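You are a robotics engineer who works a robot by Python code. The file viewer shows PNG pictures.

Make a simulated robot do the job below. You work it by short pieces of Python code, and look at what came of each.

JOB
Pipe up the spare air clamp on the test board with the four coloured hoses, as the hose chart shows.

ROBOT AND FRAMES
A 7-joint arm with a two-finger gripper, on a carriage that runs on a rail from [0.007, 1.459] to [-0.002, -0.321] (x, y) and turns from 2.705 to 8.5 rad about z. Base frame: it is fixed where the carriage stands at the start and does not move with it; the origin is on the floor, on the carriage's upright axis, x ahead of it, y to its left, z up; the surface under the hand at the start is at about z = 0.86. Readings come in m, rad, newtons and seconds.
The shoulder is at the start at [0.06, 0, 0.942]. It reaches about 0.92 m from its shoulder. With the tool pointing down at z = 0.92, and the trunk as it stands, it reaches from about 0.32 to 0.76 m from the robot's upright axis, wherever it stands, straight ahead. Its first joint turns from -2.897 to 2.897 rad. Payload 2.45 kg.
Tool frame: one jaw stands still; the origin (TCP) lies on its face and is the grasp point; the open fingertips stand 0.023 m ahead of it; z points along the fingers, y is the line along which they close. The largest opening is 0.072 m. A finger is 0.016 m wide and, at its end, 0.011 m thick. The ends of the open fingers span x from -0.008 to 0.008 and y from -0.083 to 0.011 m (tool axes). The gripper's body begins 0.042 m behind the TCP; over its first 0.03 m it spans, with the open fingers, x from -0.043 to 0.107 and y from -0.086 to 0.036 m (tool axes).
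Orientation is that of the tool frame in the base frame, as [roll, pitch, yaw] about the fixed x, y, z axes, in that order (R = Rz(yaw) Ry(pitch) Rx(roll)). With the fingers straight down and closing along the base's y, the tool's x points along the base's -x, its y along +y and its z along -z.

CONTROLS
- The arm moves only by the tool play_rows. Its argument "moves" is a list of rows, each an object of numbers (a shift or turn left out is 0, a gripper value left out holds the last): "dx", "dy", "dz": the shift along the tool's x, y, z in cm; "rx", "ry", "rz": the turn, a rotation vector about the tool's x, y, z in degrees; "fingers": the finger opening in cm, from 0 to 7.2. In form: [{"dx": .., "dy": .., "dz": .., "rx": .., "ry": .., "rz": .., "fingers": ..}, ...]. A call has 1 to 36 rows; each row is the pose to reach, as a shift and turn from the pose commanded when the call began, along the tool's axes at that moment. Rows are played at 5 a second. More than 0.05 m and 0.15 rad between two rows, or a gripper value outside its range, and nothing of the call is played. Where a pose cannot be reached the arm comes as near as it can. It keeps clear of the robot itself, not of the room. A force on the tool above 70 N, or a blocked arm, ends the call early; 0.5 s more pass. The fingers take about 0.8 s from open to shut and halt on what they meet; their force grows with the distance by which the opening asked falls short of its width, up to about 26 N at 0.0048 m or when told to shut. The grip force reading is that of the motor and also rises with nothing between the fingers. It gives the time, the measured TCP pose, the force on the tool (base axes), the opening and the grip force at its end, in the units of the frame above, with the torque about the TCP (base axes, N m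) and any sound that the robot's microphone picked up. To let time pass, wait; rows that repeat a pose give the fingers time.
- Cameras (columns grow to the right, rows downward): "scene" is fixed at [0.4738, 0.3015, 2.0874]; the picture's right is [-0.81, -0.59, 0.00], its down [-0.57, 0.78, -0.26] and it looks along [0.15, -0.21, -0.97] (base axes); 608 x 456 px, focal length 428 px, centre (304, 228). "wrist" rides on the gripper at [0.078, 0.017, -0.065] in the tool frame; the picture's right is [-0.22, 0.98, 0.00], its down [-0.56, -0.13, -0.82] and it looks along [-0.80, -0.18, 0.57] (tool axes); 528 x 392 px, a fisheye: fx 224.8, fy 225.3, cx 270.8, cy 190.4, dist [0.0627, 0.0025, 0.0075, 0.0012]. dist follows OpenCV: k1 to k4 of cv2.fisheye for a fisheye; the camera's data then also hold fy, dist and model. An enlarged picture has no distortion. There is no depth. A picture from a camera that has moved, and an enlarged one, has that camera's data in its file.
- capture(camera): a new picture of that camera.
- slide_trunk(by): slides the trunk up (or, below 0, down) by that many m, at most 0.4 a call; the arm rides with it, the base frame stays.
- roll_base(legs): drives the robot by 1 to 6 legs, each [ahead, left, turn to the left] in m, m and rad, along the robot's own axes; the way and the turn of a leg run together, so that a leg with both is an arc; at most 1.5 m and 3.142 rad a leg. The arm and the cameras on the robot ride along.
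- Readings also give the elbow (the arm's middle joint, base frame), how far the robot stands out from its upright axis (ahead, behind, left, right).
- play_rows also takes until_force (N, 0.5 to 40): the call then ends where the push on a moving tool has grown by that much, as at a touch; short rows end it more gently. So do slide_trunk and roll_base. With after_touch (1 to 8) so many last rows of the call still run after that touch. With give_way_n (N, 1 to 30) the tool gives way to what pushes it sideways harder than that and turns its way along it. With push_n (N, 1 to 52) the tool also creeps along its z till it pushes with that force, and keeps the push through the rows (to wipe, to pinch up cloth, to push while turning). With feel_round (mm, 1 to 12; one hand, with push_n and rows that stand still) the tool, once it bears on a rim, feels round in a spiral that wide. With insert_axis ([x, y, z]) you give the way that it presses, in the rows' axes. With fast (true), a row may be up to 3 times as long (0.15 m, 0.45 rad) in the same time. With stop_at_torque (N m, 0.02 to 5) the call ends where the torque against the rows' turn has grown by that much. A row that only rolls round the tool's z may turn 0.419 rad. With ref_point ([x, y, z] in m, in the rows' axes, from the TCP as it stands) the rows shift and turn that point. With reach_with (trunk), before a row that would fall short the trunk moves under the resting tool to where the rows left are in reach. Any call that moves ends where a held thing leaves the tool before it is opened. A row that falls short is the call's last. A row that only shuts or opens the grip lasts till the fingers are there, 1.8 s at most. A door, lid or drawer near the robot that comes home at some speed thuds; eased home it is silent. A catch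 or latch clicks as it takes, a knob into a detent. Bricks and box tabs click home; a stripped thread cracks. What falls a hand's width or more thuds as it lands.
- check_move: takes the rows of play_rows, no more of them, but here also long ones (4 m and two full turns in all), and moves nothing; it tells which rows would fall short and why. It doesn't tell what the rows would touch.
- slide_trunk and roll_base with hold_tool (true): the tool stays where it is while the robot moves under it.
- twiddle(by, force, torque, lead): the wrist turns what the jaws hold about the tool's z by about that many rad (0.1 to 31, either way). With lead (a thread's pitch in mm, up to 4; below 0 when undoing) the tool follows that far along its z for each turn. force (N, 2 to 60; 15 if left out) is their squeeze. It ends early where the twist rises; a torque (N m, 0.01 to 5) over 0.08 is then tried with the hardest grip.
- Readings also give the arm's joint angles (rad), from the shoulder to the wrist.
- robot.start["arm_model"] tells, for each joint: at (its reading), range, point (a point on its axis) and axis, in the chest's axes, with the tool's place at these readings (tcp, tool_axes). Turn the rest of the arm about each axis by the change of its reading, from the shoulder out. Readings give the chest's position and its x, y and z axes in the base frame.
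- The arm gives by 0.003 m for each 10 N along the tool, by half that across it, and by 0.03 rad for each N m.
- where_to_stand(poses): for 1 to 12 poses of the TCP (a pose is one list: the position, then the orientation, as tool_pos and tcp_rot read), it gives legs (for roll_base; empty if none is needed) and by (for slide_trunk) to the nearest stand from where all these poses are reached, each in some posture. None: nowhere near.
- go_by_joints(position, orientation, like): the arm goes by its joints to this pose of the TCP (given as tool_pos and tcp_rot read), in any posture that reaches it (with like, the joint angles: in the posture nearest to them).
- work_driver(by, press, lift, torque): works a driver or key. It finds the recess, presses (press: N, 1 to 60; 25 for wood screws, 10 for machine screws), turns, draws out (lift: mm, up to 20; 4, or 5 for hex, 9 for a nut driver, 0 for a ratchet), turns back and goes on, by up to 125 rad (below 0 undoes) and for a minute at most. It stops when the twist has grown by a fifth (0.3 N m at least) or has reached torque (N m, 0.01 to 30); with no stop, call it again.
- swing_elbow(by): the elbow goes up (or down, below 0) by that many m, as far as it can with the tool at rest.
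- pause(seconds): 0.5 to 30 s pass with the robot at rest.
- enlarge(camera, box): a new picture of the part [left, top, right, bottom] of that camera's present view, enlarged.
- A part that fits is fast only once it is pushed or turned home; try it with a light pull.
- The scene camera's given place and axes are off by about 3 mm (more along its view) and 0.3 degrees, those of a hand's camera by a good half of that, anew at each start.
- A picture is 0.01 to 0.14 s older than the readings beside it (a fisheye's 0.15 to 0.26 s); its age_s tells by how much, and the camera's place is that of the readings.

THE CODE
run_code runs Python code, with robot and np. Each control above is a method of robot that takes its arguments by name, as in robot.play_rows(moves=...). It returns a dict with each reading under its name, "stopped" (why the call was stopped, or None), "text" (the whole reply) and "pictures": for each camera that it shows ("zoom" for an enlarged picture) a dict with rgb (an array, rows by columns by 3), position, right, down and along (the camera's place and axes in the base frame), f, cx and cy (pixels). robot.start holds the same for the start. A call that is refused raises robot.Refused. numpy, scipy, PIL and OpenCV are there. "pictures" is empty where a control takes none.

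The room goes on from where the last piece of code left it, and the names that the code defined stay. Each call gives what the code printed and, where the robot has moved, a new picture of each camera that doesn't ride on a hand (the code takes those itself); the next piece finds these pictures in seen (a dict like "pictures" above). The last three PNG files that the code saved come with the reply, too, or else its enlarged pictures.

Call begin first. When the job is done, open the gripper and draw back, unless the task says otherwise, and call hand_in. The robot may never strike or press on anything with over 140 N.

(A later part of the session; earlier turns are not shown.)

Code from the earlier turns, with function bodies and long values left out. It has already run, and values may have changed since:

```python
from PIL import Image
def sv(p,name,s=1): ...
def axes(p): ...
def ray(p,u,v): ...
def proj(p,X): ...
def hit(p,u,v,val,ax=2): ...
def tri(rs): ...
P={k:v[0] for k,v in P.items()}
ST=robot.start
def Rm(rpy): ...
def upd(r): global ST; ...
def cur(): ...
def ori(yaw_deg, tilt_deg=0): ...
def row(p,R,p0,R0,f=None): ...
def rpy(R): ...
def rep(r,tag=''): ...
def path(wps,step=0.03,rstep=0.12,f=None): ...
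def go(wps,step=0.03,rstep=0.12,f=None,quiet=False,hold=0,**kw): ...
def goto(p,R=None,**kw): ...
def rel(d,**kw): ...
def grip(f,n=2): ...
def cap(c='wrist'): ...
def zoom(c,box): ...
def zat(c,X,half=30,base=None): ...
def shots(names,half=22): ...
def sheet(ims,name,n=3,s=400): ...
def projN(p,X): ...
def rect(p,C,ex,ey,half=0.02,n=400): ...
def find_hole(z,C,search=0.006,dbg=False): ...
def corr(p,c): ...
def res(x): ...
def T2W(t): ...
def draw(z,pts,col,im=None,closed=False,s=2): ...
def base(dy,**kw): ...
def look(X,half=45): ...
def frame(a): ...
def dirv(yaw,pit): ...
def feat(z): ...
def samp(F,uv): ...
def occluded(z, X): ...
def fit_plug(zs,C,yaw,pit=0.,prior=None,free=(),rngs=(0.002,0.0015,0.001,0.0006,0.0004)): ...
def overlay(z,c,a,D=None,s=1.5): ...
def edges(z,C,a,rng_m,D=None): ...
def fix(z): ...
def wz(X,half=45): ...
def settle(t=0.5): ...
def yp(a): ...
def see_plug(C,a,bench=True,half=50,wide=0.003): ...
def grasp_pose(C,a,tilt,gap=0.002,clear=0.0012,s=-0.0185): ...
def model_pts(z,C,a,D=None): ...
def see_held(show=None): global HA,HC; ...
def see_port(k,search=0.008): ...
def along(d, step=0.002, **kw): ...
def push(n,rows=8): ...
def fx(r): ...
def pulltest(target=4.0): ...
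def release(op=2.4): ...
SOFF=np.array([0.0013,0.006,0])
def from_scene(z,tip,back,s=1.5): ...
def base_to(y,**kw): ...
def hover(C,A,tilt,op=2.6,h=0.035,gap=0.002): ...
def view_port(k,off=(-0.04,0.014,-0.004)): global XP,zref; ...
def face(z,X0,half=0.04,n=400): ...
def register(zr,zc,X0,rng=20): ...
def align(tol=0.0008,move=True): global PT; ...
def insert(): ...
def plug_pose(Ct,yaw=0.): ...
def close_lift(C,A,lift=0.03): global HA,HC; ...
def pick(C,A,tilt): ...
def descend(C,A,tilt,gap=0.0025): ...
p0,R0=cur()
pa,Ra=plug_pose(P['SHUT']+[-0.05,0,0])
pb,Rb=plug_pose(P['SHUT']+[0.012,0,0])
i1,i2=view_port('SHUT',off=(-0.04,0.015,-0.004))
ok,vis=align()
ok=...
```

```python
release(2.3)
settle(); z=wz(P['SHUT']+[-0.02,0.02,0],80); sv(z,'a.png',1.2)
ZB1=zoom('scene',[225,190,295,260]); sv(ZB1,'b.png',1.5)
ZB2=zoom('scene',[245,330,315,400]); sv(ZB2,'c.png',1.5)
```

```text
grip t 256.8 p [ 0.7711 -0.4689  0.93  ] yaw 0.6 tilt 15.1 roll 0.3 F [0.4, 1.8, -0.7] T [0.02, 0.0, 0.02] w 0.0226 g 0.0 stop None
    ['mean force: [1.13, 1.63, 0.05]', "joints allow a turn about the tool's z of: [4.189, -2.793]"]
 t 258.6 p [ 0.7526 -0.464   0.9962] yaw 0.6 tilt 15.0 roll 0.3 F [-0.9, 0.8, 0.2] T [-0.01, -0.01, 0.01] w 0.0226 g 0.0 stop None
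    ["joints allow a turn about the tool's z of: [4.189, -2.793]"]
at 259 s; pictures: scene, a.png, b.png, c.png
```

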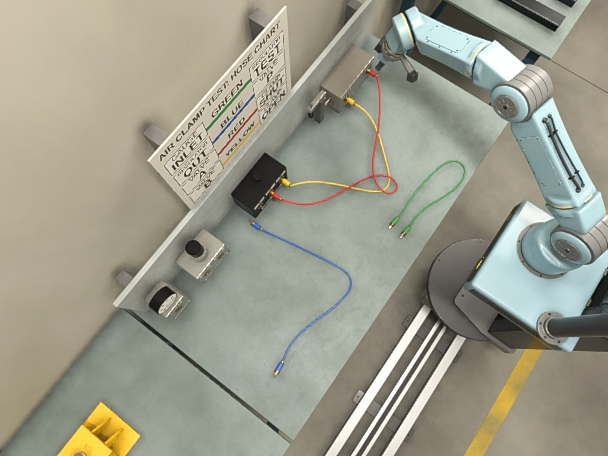

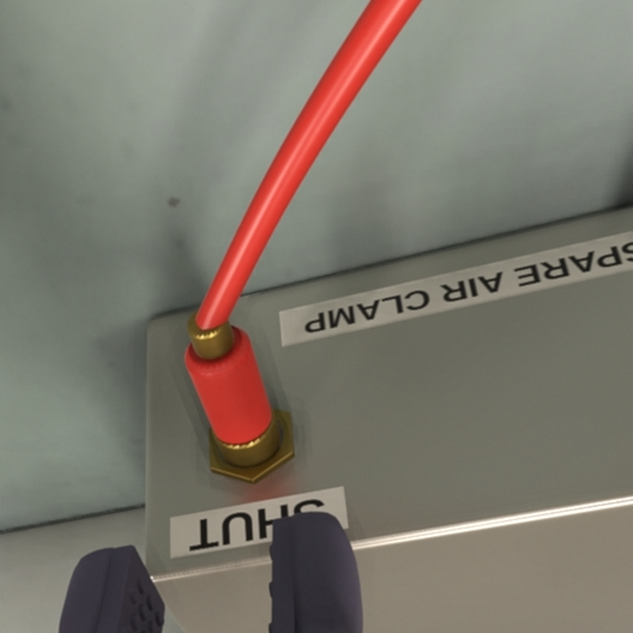

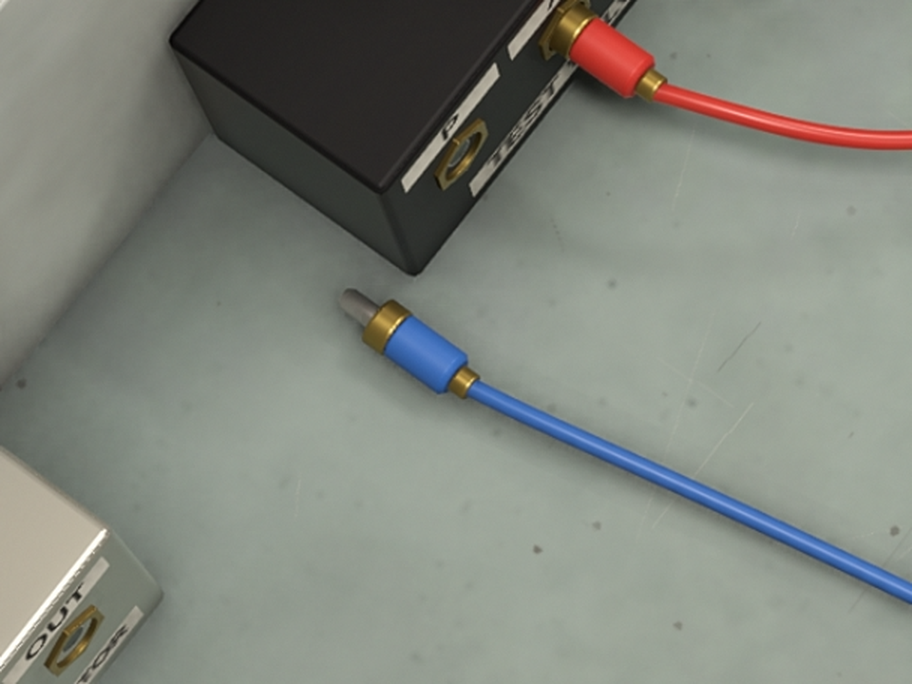

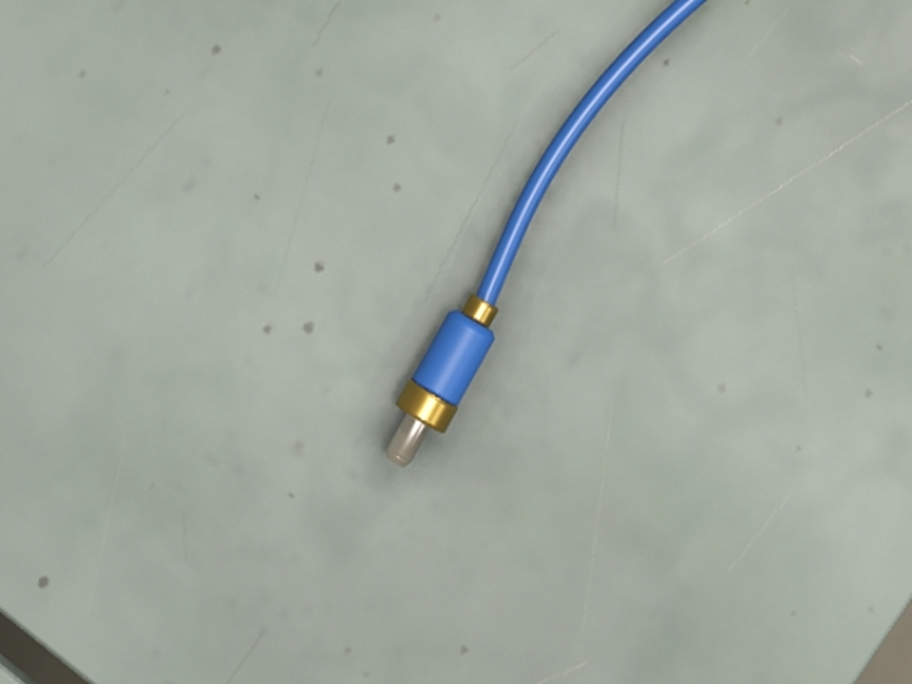

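```python
C,A=from_scene(ZB1,(341,296),(473,386))
print('valve corner',hit(ZB1,415/1.5,274/1.5,0.861)+SOFF)
HAND={'fixed finger':([-0.008,0,-0.042],[0.008,0.013,0.023]),'moving finger':([-0.008,-0.040,-0.042],[0.008,-0.026,0.023]),'palm':([-0.023,-0.086,-0.078],[0.023,0.036,-0.042]),'motor':([-0.043,-0.019,-0.085],[-0.02,0.019,-0.045]),'wrist':([-0.043,-0.043,-0.16],[0.043,0.043,-0.085])}
OBJ={'valve':([0.796,-0.055,0.86],[0.88,0.107,0.951]),'button':([0.822,0.011,0.95],[0.852,0.041,0.987]),'plugA':([0.755,0.018,0.907],[0.797,0.034,0.924]),'reg':([0.796,0.225,0.86],[0.88,0.345,0.951]),'knob':([0.812,0.26,0.95],[0.86,0.31,1.03]),'gauge':([0.796,0.398,0.86],[0.88,0.473,0.951]),'dial':([0.802,0.398,0.955],[0.845,0.473,1.03]),'board':([0.875,-0.65,0.86],[0.9,0.53,1.5])}
def clear(p,R,thr=0.03):
    out=[]
    for hn,(lo,hi) in HAND.items():
        g=np.stack(np.meshgrid(*[np.linspace(a,b,14) for a,b in zip(lo,hi)]),-1).reshape(-1,3)@R.T+p
        for on,(l,h) in OBJ.items():
            d=np.linalg.norm(np.maximum(np.maximum(np.array(l)-g,g-np.array(h)),0),axis=1).min()
            if d<thr: out.append((hn,on,round(float(d)*1000,1)))
    return out
for t in (15,20): print(t,clear(*grasp_pose(C,A,t,gap=0.0025)))
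goto([0.68,-0.42,1.05],ori(0,15)); base_to(0.12)
p,R=grasp_pose(C,A,20,gap=0.0025)
go([(np.r_[p[0]-0.03,p[1],1.02],R),(p+[-0.015,0,0.05],R)],f=2.6,hold=1); settle()
C,A,z=see_plug(C,A); Image.fromarray(overlay(z,C,A)).save('a.png'); sv(cap(),'b.png',1.5)
for t in (15,20): print(t,clear(*grasp_pose(C,A,t,gap=0.0025)))
```

```text
scene plug [0.7999 0.1244 0.8685] yaw 1.5 len 0.0495
valve corner [0.8012 0.1048 0.861 ]
15 [('fixed finger', 'valve', 27.8), ('moving finger', 'valve', 4.9), ('palm', 'valve', 6.1), ('palm', 'plugA', 13.2), ('motor', 'valve', 8.3), ('wrist', 'valve', 27.2)]
20 [('fixed finger', 'valve', 27.8), ('moving finger', 'valve', 4.9), ('palm', 'valve', 11.9), ('palm', 'plugA', 13.2), ('motor', 'valve', 8.3)]
 t 260.4 p [ 0.6816 -0.417   1.0486] yaw -0.0 tilt 15.0 roll -0.1 F [0.1, -0.8, -0.5] T [0.03, -0.02, -0.02] w 0.0226 g 0.0 stop None
    ["joints allow a turn about the tool's z of: [5.061, -2.967]"]
base t 263.2 p [0.6815 0.0063 1.0486] yaw -0.4 tilt 15.0 roll -0.1 F [0.0, -0.4, -0.2] T [-0.03, 0.0, 0.01] w 0.0226 g 0.0 stop None
  base at [-0.0036, 0.117, -0.015]
 t 265.3 p [0.7597 0.1309 0.9363] yaw 1.7 tilt 19.8 roll 0.1 F [1.0, -0.4, 0.5] T [0.0, 0.02, -0.01] w 0.026 g 0.1 stop None
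    ["joints allow a turn about the tool's z of: [4.014, -3.316]"]
plug [0.7982 0.1228 0.868 ] yaw -0.1 pitch 0.7 | tool [-0.013  -0.0091  0.0769] [-0.9449 -0.0316  0.3259] {'n': 120, 'inl': 0.85, 'med': 0.06301324735799563}
15 [('fixed finger', 'valve', 26.9), ('moving finger', 'valve', 7.5), ('palm', 'valve', 9.8), ('palm', 'plugA', 12.9), ('motor', 'valve', 6.8), ('wrist', 'valve', 27.4)]
20 [('fixed finger', 'valve', 26.9), ('moving finger', 'valve', 7.5), ('palm', 'valve', 15.7), ('palm', 'plugA', 12.9), ('motor', 'valve', 6.8)]
at 266 s; pictures: scene, a.png, b.png
```

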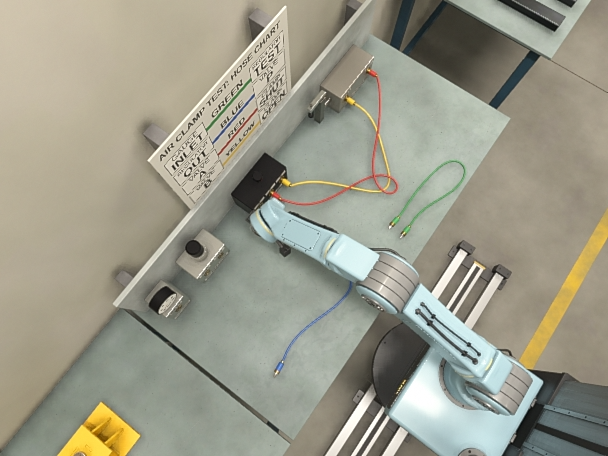

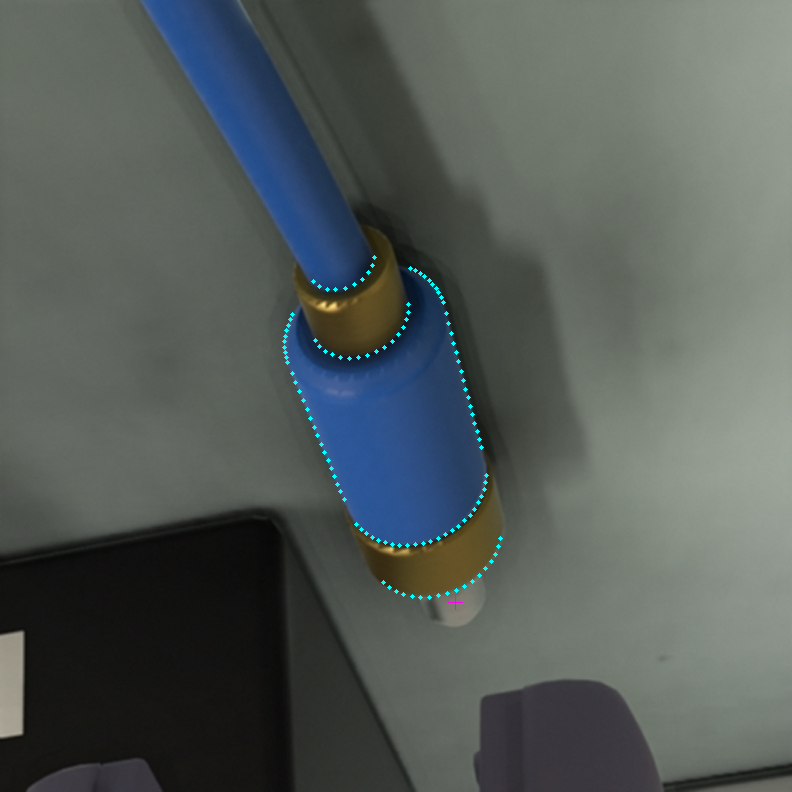

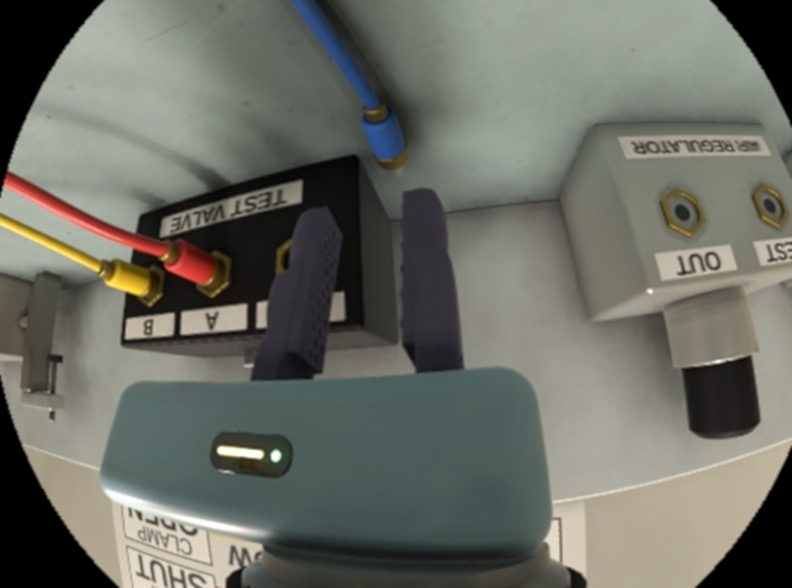

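```python
ok=pick(C,A,20)
if ok:
    rel([-0.05,0,0.015],step=0.015)
```

```text
plug [0.7991 0.1231 0.8681] yaw -0.2 pitch 1.1 | tool [-0.012  -0.0134  0.0421] [-0.9441  0.0049  0.3297] {'n': 118, 'inl': 0.9661016949152542, 'med': 0.06428221740071687}
plug [0.7996 0.1234 0.8675] yaw 0.1 pitch 1.2 | tool [-0.0115 -0.0096  0.0418] [-0.9474  0.0073  0.3199] {'n': 105, 'inl': 0.9523809523809523, 'med': 0.061371311787155394}
 t 271.1 p [0.7742 0.134  0.8842] yaw -0.3 tilt 19.9 roll -0.1 F [0.4, 0.7, -0.4] T [0.01, -0.05, 0.02] w 0.026 g 0.1 stop stopped in row 9: the force on the tool changed by as much as was asked; the commanded pose now lies on the row's line, as far along as the tool got
    ["joints allow a turn about the tool's z of: [4.014, -3.316]", "stopped in row 9: the force on the tool changed by as much as was asked; the commanded pose now lies on the row's line, as far along as the tool got"]
plug [0.7996 0.1243 0.8679] yaw 0.1 pitch 1.4 | tool [-0.0184 -0.0095  0.024 ] [-0.9487  0.0066  0.3162] {'n': 90, 'inl': 0.9222222222222223, 'med': 0.03881210686970129}
tcp above bench by the plug fit 0.0241
along 0.0194 shift 0
grip t 273.0 p [0.7735 0.1297 0.8852] yaw 0.1 tilt 19.9 roll -0.1 F [0.3, -0.1, 0.6] T [0.01, 0.0, -0.01] w 0.0177 g 0.0 stop None
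    ['mean force: [0.17, -0.16, 0.34]', "joints allow a turn about the tool's z of: [4.014, -3.316]"]
grip t 274.2 p [0.7735 0.1297 0.8853] yaw 0.1 tilt 19.9 roll -0.1 F [0.3, 0.0, 0.3] T [-0.02, 0.0, -0.03] w 0.0134 g 25.6 stop None
    ['mean force: [-0.27, -0.03, -0.03]', "joints allow a turn about the tool's z of: [4.014, -3.316]"]
 t 275.5 p [0.7739 0.1299 0.9141] yaw 0.1 tilt 19.9 roll -0.1 F [-0.3, 0.2, -1.1] T [-0.01, 0.01, -0.02] w 0.0134 g 25.8 stop None
    ["joints allow a turn about the tool's z of: [4.014, -3.316]"]
held [-0.0193 -0.0067  0.0247] lean 18.1 side -0.1 {'n': 69, 'inl': 0.927536231884058, 'med': 0.04261393448180328}
 t 277.3 p [0.7267 0.1313 0.9282] yaw 0.1 tilt 19.9 roll -0.0 F [1.6, 0.5, -0.7] T [0.01, 0.01, -0.02] w 0.0134 g 25.8 stop None
    ["joints allow a turn about the tool's z of: [4.189, -3.491]"]
at 277 s; pictures: scene, a.png
```

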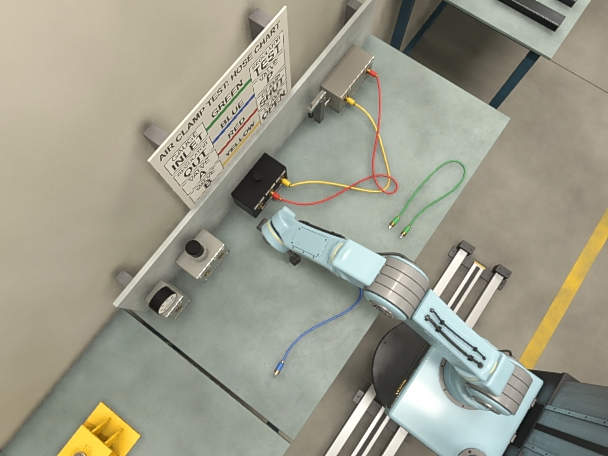

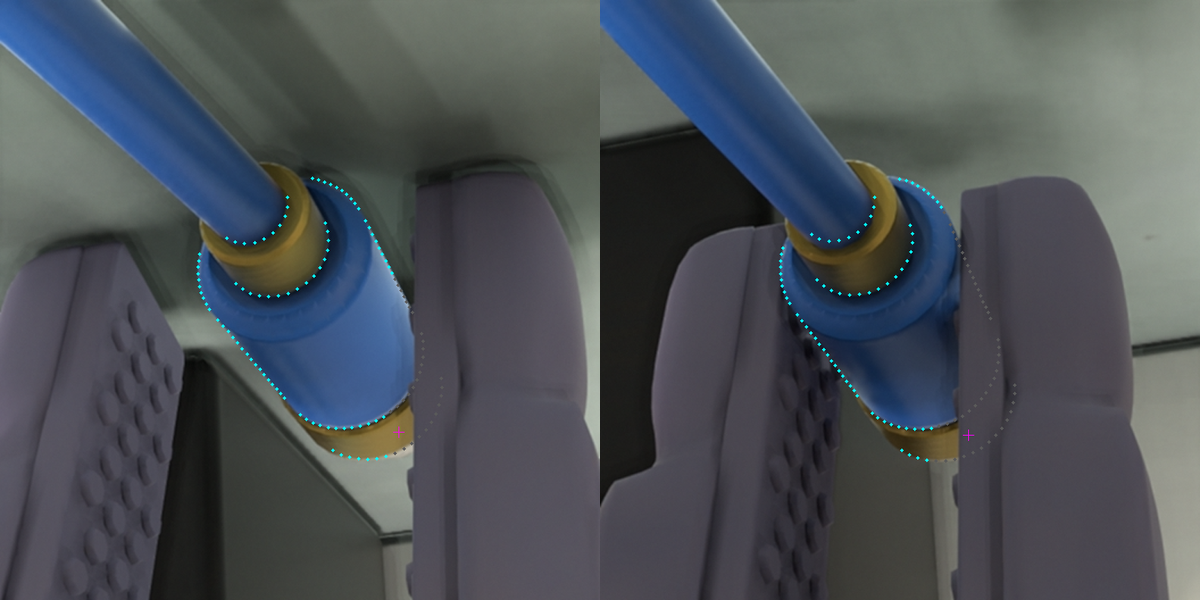

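```python
i1,i2=view_port('P',off=(-0.04,0.015,-0.004)); sheet([i1,i2,cap()],'a.png',3,500)
print(clear(*plug_pose(P['P']+[0.002,0,0])))
ok,vis=align(); Image.fromarray(vis).resize((1200,600)).save('b.png'); print(ok)
```

```text
held [-0.0193 -0.0066  0.0247] lean 17.7 side 0.0 {'n': 75, 'inl': 0.9333333333333333, 'med': 0.047664090120471424}
 t 278.3 p [0.7289 0.0971 0.9306] yaw -0.2 tilt 17.6 roll -0.1 F [1.1, 0.3, -0.7] T [0.01, -0.01, 0.0] w 0.0134 g 26.1 stop None
    ['mean force: [-0.32, 0.14, -0.33]', "joints allow a turn about the tool's z of: [4.189, -3.316]"]
held [-0.0196 -0.0067  0.025 ] lean 17.9 side 0.1 {'n': 69, 'inl': 0.927536231884058, 'med': 0.04325760816161515}
port P [0.797  0.076  0.9163] score 30.1
[('fixed finger', 'valve', 8.7), ('moving finger', 'valve', 8.7), ('moving finger', 'plugA', 8.8)]
  shift [ 0.     -0.0002 -0.0008] ncc 0.75 plug-port [-0.0202  0.0006  0.0003] axis [ 1.     -0.0035 -0.0019]
True
at 281 s; pictures: scene, a.png, b.png
```

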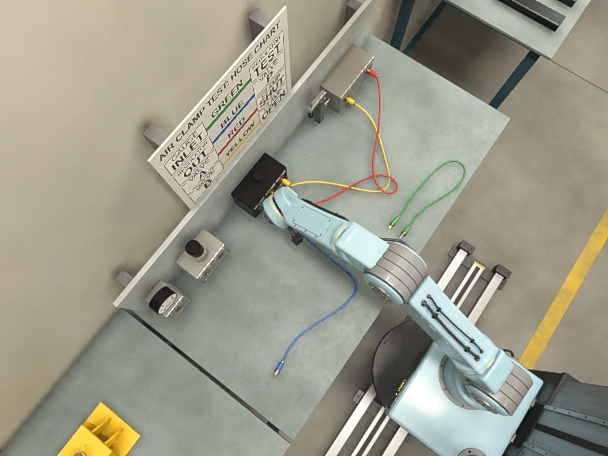

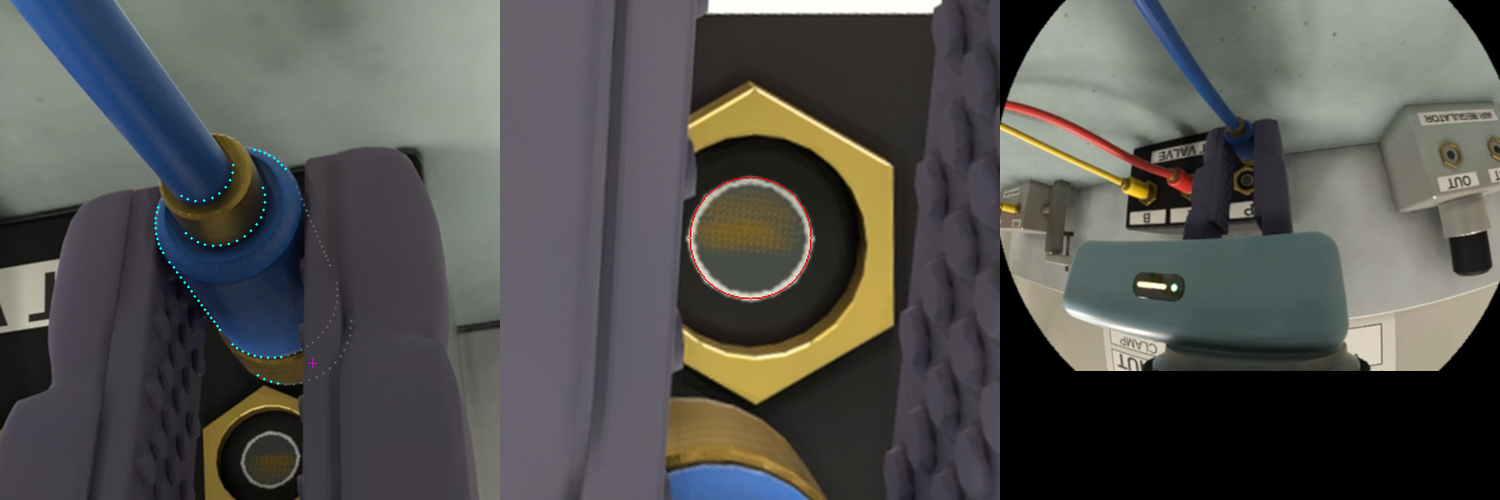

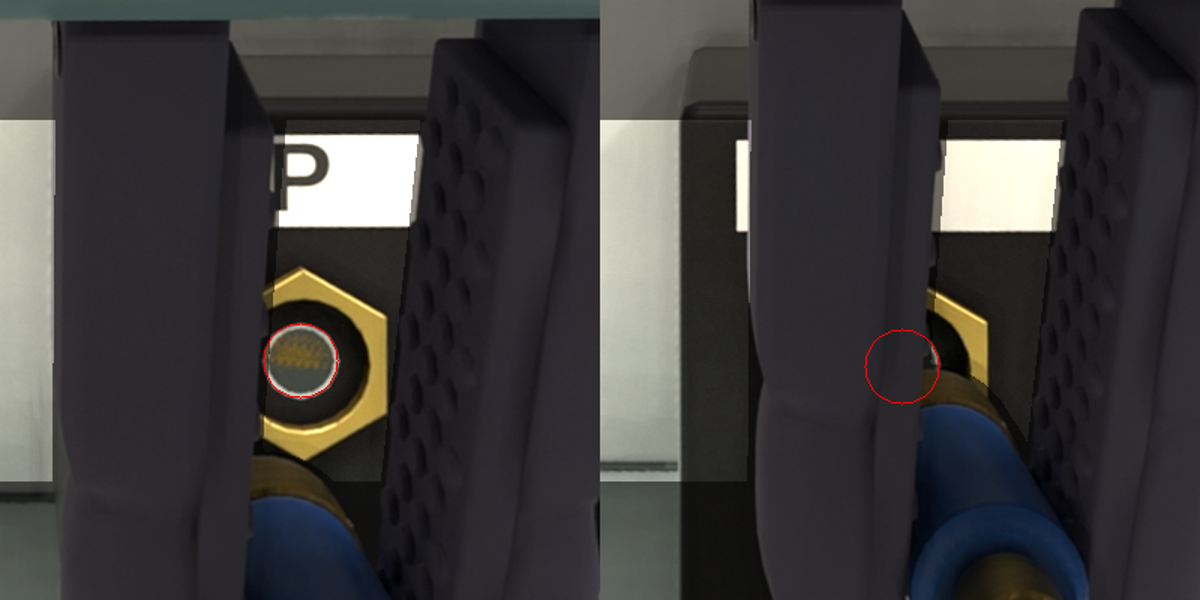

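```python
ok=insert(); Image.fromarray(see_held()).save('a.png'); print(ok)
if ok:
    release(2.2)
    settle(); z=wz(P['P']+[-0.02,-0.03,0],90); sv(z,'b.png',1.5)
    ZB2=zoom('scene',[245,330,315,400]); sv(ZB2,'c.png',1.5)
```

```text
along t 282.7 p [0.762  0.0827 0.9336] yaw -0.4 tilt 17.6 roll -0.1 F [-0.1, -1.7, -1.8] T [0.0, 0.08, -0.06] w 0.0134 g 26.1 stop stopped in row 8: the force on the tool changed by as much as was asked; the commanded pose now lies on the row's line, as far along as the tool got
    ["joints allow a turn about the tool's z of: [4.189, -3.142]", "stopped in row 8: the force on the tool changed by as much as was asked; the commanded pose now lies on the row's line, as far along as the tool got"]
    collar-port [-0.0088 -0.      0.0002]
push t 283.7 p [0.7671 0.0821 0.9342] yaw -0.0 tilt 17.5 roll 0.2 F [-4.1, -2.6, -2.9] T [-0.03, 0.13, -0.13] w 0.0134 g 25.7 stop None
    ['mean force: [-3.89, -2.09, -2.83]', "joints allow a turn about the tool's z of: [4.014, -3.142]"]
    collar-port [-0.0036 -0.0004  0.0007]
push t 285.5 p [0.7747 0.0823 0.9335] yaw -0.4 tilt 16.9 roll 0.3 F [-16.1, -2.2, -2.2] T [-0.04, 0.3, -0.17] w 0.0134 g 25.6 stop None
    ['mean force: [-12.37, -2.18, -2.17]', "joints allow a turn about the tool's z of: [4.014, -3.142]", 'heard: snap']
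    collar-port [ 0.0037 -0.0003 -0.0003]
snap True
  back 2.5 mm F [-9.52 -2.23 -2.83] collar [ 0.0037 -0.0003 -0.0002] [] None
  back 2.3 mm F [-6.14 -2.62 -3.14] collar [ 0.0037 -0.0003 -0.0002] [] None
  back 1.8 mm F [ 3.96 -3.78 -4.45] collar [ 0.0037 -0.0003 -0.0002] [] None
  back 0.6 mm F [ 6.17 -3.35 -4.61] collar [ 0.0037 -0.0004 -0.0002] [] None
pull [ 6.17 -3.35 -4.61] collar [ 0.0037 -0.0004 -0.0002]
held [-0.0185 -0.0065  0.0245] lean 19.3 side -0.1 {'n': 71, 'inl': 0.9436619718309859, 'med': 0.036588589100165936}
True
grip t 291.0 p [0.7746 0.0826 0.9333] yaw -0.2 tilt 17.6 roll 0.1 F [0.3, 0.8, -0.7] T [0.0, -0.05, 0.03] w 0.0216 g 0.1 stop None
    ['mean force: [-0.25, -0.11, -0.41]', "joints allow a turn about the tool's z of: [4.014, -3.142]"]
 t 292.9 p [0.7518 0.087  0.9976] yaw -0.3 tilt 17.5 roll 0.1 F [1.0, 0.2, 0.7] T [-0.01, -0.02, -0.01] w 0.0216 g 0.2 stop None
    ["joints allow a turn about the tool's z of: [4.189, -3.142]"]
at 293 s; pictures: scene, a.png, b.png, c.png
```

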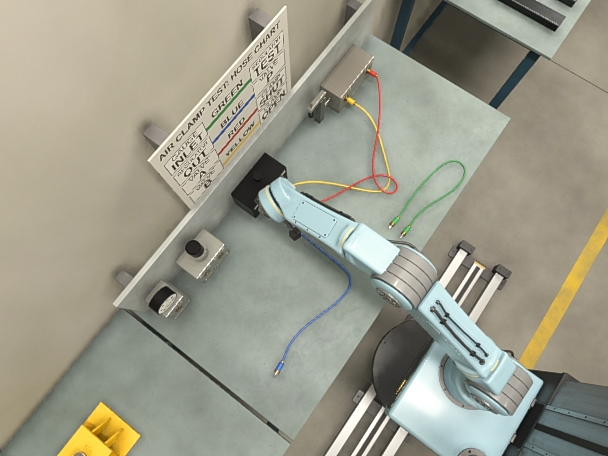

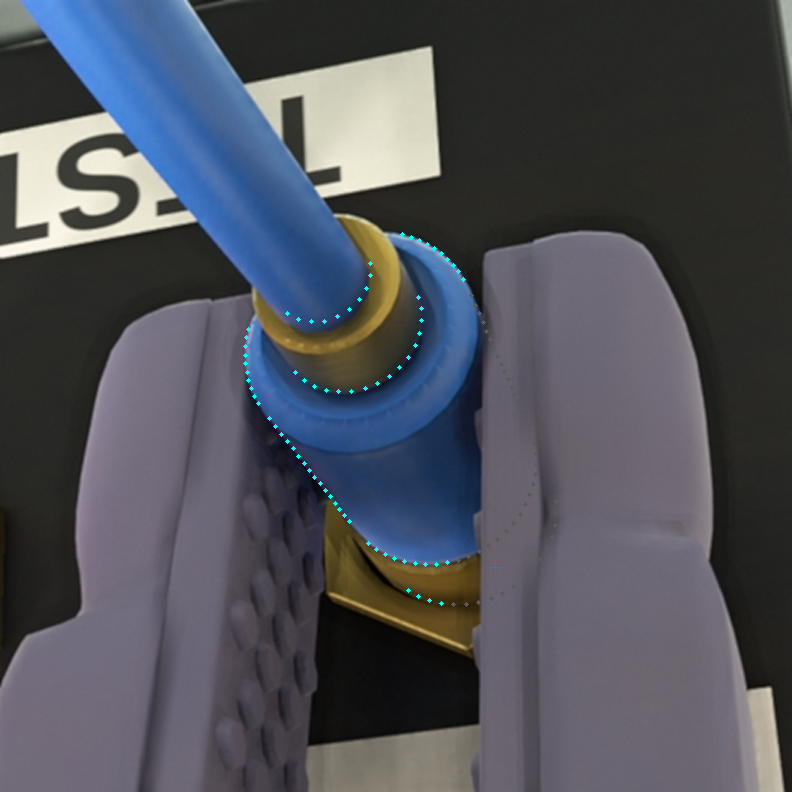

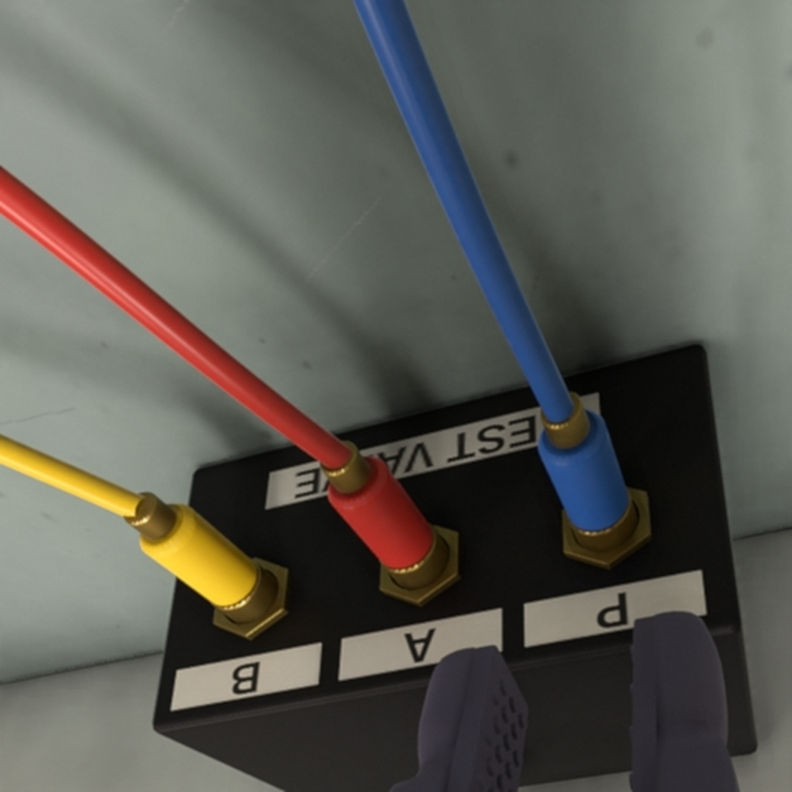

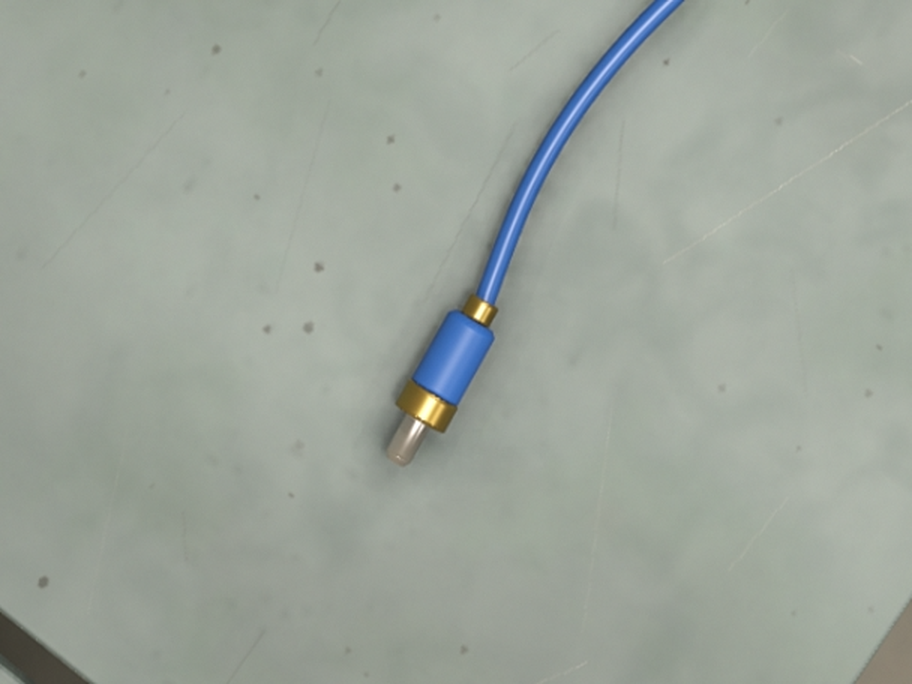

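```python
C,A=from_scene(ZB2,(397,463),(485,300))
goto([0.70,0.11,1.02],ori(10,18),quiet=True); base_to(0.25)
C,A,im=hover(C,A,20); Image.fromarray(im).save('b.png')
ok=pick(C,A,20)
if ok:
    go([([0.50,0.40,0.96],ori(85,19)),([0.61,0.37,0.96],ori(50,19)),([0.69,0.29,0.95],ori(10,19))],step=0.02,rstep=0.09)
    i1,i2=view_port('OUT',off=(-0.04,0.015,-0.004)); sheet([i1,i2,cap()],'c.png',3,500)
    print(clear(*plug_pose(P['OUT']+[0.003,0,0])))
```

```text
scene plug [0.4871 0.4176 0.8685] yaw 97.3 len 0.0491
base t 295.9 p [0.6995 0.2442 1.0203] yaw 10.4 tilt 18.3 roll -0.1 F [0.6, -0.1, 0.1] T [0.0, -0.02, 0.01] w 0.0216 g 0.2 stop None
  base at [0.0038, 0.2529, -0.009]
 t 300.2 p [0.4834 0.3893 0.9196] yaw 97.1 tilt 20.0 roll 0.1 F [0.4, 0.1, -0.6] T [0.01, -0.02, -0.01] w 0.0257 g 0.1 stop None
    ["joints allow a turn about the tool's z of: [6.283, -2.094]"]
plug [0.4875 0.418  0.8668] yaw 96.4 pitch 1.5 | tool [-0.0082 -0.0076  0.0593] [-0.948  -0.0117  0.3179] {'n': 120, 'inl': 0.9333333333333333, 'med': 0.057220680988674597}
plug [0.4882 0.4184 0.8685] yaw 96.4 pitch 1.5 | tool [-0.0109 -0.0107  0.0414] [-0.9487 -0.0001  0.3162] {'n': 109, 'inl': 0.926605504587156, 'med': 0.050795503237843494}
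 t 304.4 p [0.4782 0.3946 0.8851] yaw 96.5 tilt 19.9 roll 0.1 F [-0.9, -0.1, -0.2] T [-0.01, -0.02, 0.04] w 0.0257 g 0.0 stop stopped in row 9: the force on the tool changed by as much as was asked; the commanded pose now lies on the row's line, as far along as the tool got
    ["joints allow a turn about the tool's z of: [6.283, -2.269]", "stopped in row 9: the force on the tool changed by as much as was asked; the commanded pose now lies on the row's line, as far along as the tool got"]
plug [0.487  0.4173 0.8689] yaw 96.5 pitch 1.5 | tool [-0.016  -0.011   0.0231] [-0.9484  0.0006  0.3171] {'n': 103, 'inl': 0.941747572815534, 'med': 0.04911639421619277}
tcp above bench by the plug fit 0.0241
along 0.0169 shift -0.0023
grip t 307.8 p [0.4818 0.392  0.884 ] yaw 96.5 tilt 19.9 roll 0.1 F [-0.2, 0.1, -0.5] T [-0.02, -0.02, -0.01] w 0.0176 g 0.0 stop None
    ['mean force: [-0.01, -0.03, -0.1]', "joints allow a turn about the tool's z of: [6.283, -2.269]"]
grip t 309.0 p [0.4818 0.3921 0.8839] yaw 96.5 tilt 19.9 roll 0.1 F [-0.6, -0.4, 0.2] T [0.02, 0.0, -0.01] w 0.0133 g 25.8 stop None
    ['mean force: [0.25, 0.04, 0.08]', "joints allow a turn about the tool's z of: [6.283, -2.269]"]
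 t 310.1 p [0.4816 0.3947 0.9145] yaw 96.4 tilt 19.9 roll 0.1 F [0.4, -0.8, 0.7] T [0.02, 0.01, -0.05] w 0.0133 g 25.8 stop None
    ["joints allow a turn about the tool's z of: [6.283, -2.269]"]
held [-0.0182 -0.0065  0.0243] lean 18.1 side 0.2 {'n': 75, 'inl': 0.9866666666666667, 'med': 0.04295256616964892}
 t 314.8 p [0.6908 0.2872 0.9498] yaw 10.2 tilt 19.3 roll -0.2 F [0.3, -0.7, 0.5] T [0.01, -0.02, 0.0] w 0.0133 g 26.2 stop None
    ["joints allow a turn about the tool's z of: [4.363, -3.316]"]
held [-0.0183 -0.0065  0.0245] lean 18.0 side 0.6 {'n': 68, 'inl': 0.9558823529411765, 'med': 0.041624461282560685}
 t 316.1 p [0.7303 0.2795 0.9289] yaw -0.6 tilt 18.2 roll 0.3 F [-0.1, -0.4, -0.6] T [0.03, 0.0, 0.01] w 0.0133 g 26.2 stop None
    ['mean force: [0.09, -0.15, 0.19]', "joints allow a turn about the tool's z of: [4.189, -3.316]"]
held [-0.0183 -0.0066  0.0246] lean 18.1 side 0.5 {'n': 72, 'inl': 0.9444444444444444, 'med': 0.05038453526068358}
port OUT [0.797  0.2576 0.9162] score 72.9
[('fixed finger', 'reg', 6.1), ('moving finger', 'reg', 6.5), ('palm', 'knob', 27.8), ('motor', 'knob', 9.9), ('wrist', 'knob', 22.1)]
at 317 s; pictures: scene, b.png, a.png, c.png
```

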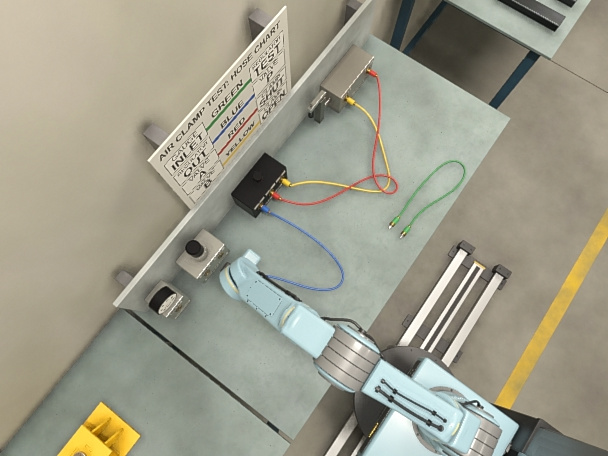

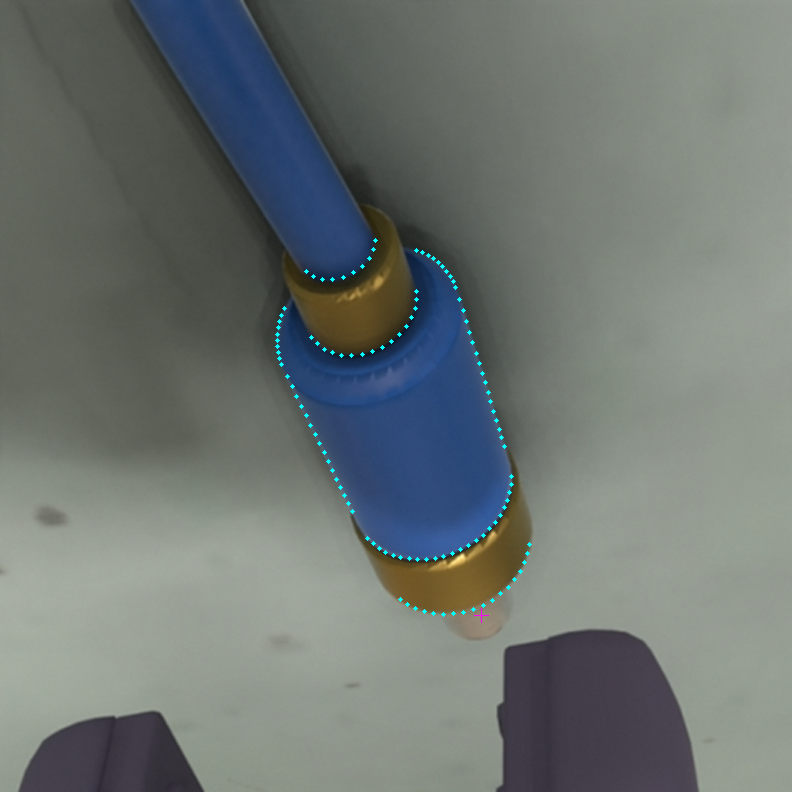

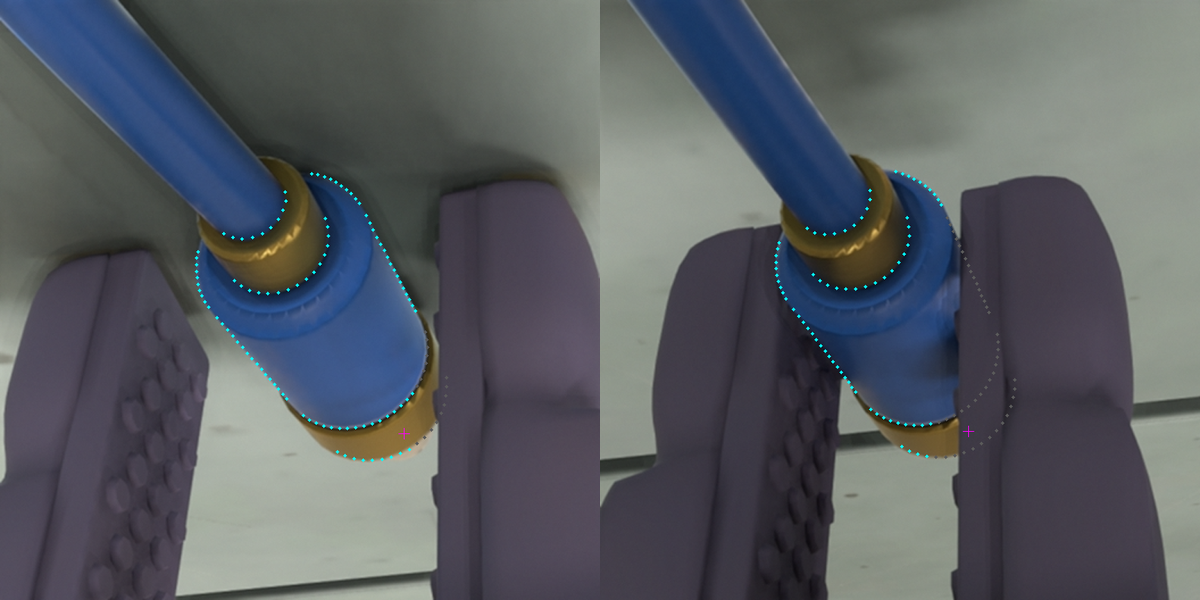

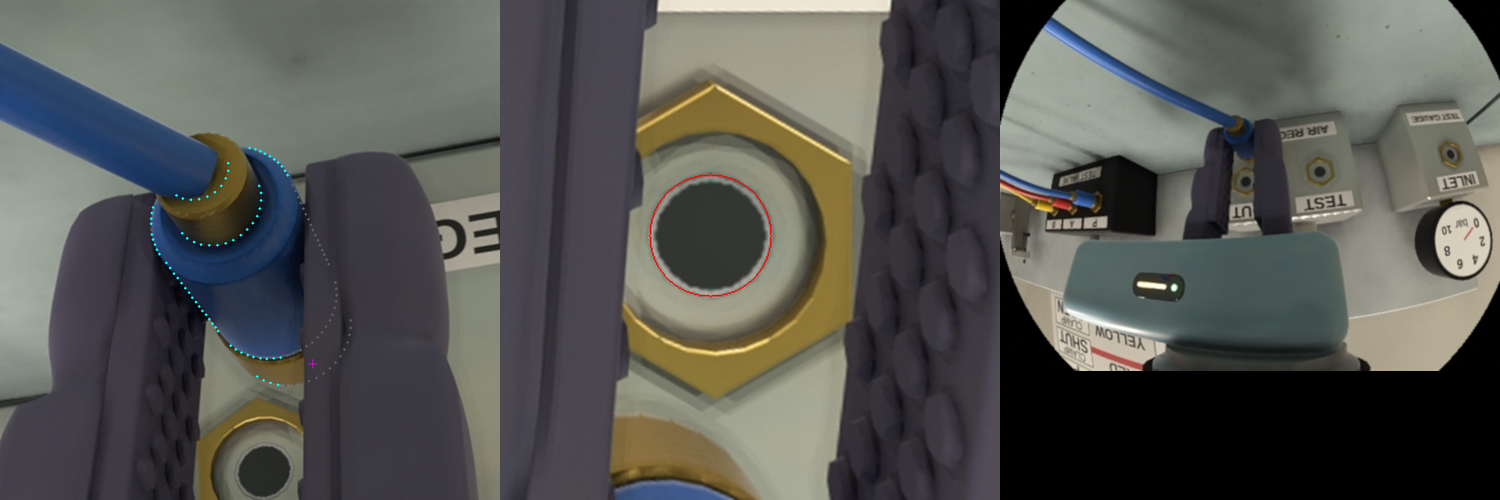

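```python
for k in ('TEST','INLET'):
    X,s,im,z=see_port(k)
    if s>10: P[k]=X
zd1=wz([0.805,0.435,0.97],45); sv(zd1,'c.png',1.5)
ok,vis=align(); Image.fromarray(vis).resize((1200,600)).save('a.png'); print(ok)
if ok:
    ok=insert(); Image.fromarray(see_held()).save('b.png'); print(ok)
```

```text
port TEST [0.797  0.3172 0.9162] score 44.8
port INLET [0.797  0.436  0.9163] score 54.8
  shift [ 0.     -0.0024 -0.0006] ncc 0.79 plug-port [-0.0179 -0.0007 -0.0007] axis [ 1.      0.0024 -0.0045]
  shift [ 0.     -0.0018 -0.0016] ncc 0.77 plug-port [-0.0187 -0.0007  0.0004] axis [ 1.      0.0024 -0.0045]
  shift [ 0.     -0.001  -0.0002] ncc 0.77 plug-port [-0.0171  0.0004  0.0008] axis [ 1.      0.0024 -0.0045]
True
along t 323.1 p [0.7626 0.2623 0.9348] yaw -0.6 tilt 17.6 roll 0.1 F [-0.4, -0.9, -0.4] T [-0.01, 0.0, -0.01] w 0.0133 g 25.8 stop stopped in row 7: the force on the tool changed by as much as was asked; the commanded pose now lies on the row's line, as far along as the tool got
    ["joints allow a turn about the tool's z of: [4.014, -3.142]", "stopped in row 7: the force on the tool changed by as much as was asked; the commanded pose now lies on the row's line, as far along as the tool got"]
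    collar-port [-0.0096 -0.0011  0.0009]
push t 324.2 p [0.7672 0.2628 0.9337] yaw -0.8 tilt 17.2 roll 0.0 F [-5.9, -1.0, -2.1] T [0.01, 0.13, -0.08] w 0.0133 g 26.1 stop None
    ['mean force: [-3.85, -0.59, -1.63]', "joints allow a turn about the tool's z of: [4.014, -3.142]"]
    collar-port [-0.0051 -0.0007 -0.0003]
push t 326.0 p [0.7742 0.264  0.9332] yaw -0.9 tilt 17.0 roll 0.1 F [-13.3, -1.5, -1.5] T [-0.04, 0.27, -0.15] w 0.0133 g 25.7 stop None
    ['mean force: [-12.52, -1.04, -1.86]', "joints allow a turn about the tool's z of: [4.014, -3.142]", 'heard: snap']
    collar-port [ 0.0018  0.0005 -0.001 ]
snap True
  back 2.5 mm F [-6.95 -1.07 -2.3 ] collar [ 0.0018  0.0005 -0.0011] [] None
  back 1.9 mm F [-1.65 -2.25 -4.57] collar [ 0.0018  0.0005 -0.0011] [] None
  back 1.0 mm F [-1.81 -2.5  -3.13] collar [ 0.0019  0.0005 -0.0011] [] None
  back 1.1 mm F [ 1.43 -2.44 -3.08] collar [ 0.0019  0.0005 -0.0011] [] None
  back 0.6 mm F [ 4.03 -1.68 -4.15] collar [ 0.0019  0.0005 -0.0011] [] None
pull [ 4.03 -1.68 -4.15] collar [ 0.0019  0.0005 -0.0011]
held [-0.018  -0.0066  0.0249] lean 19.4 side 0.2 {'n': 71, 'inl': 0.9295774647887324, 'med': 0.034219610320205616}
True
at 331 s; pictures: scene, c.png, a.png, b.png
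```

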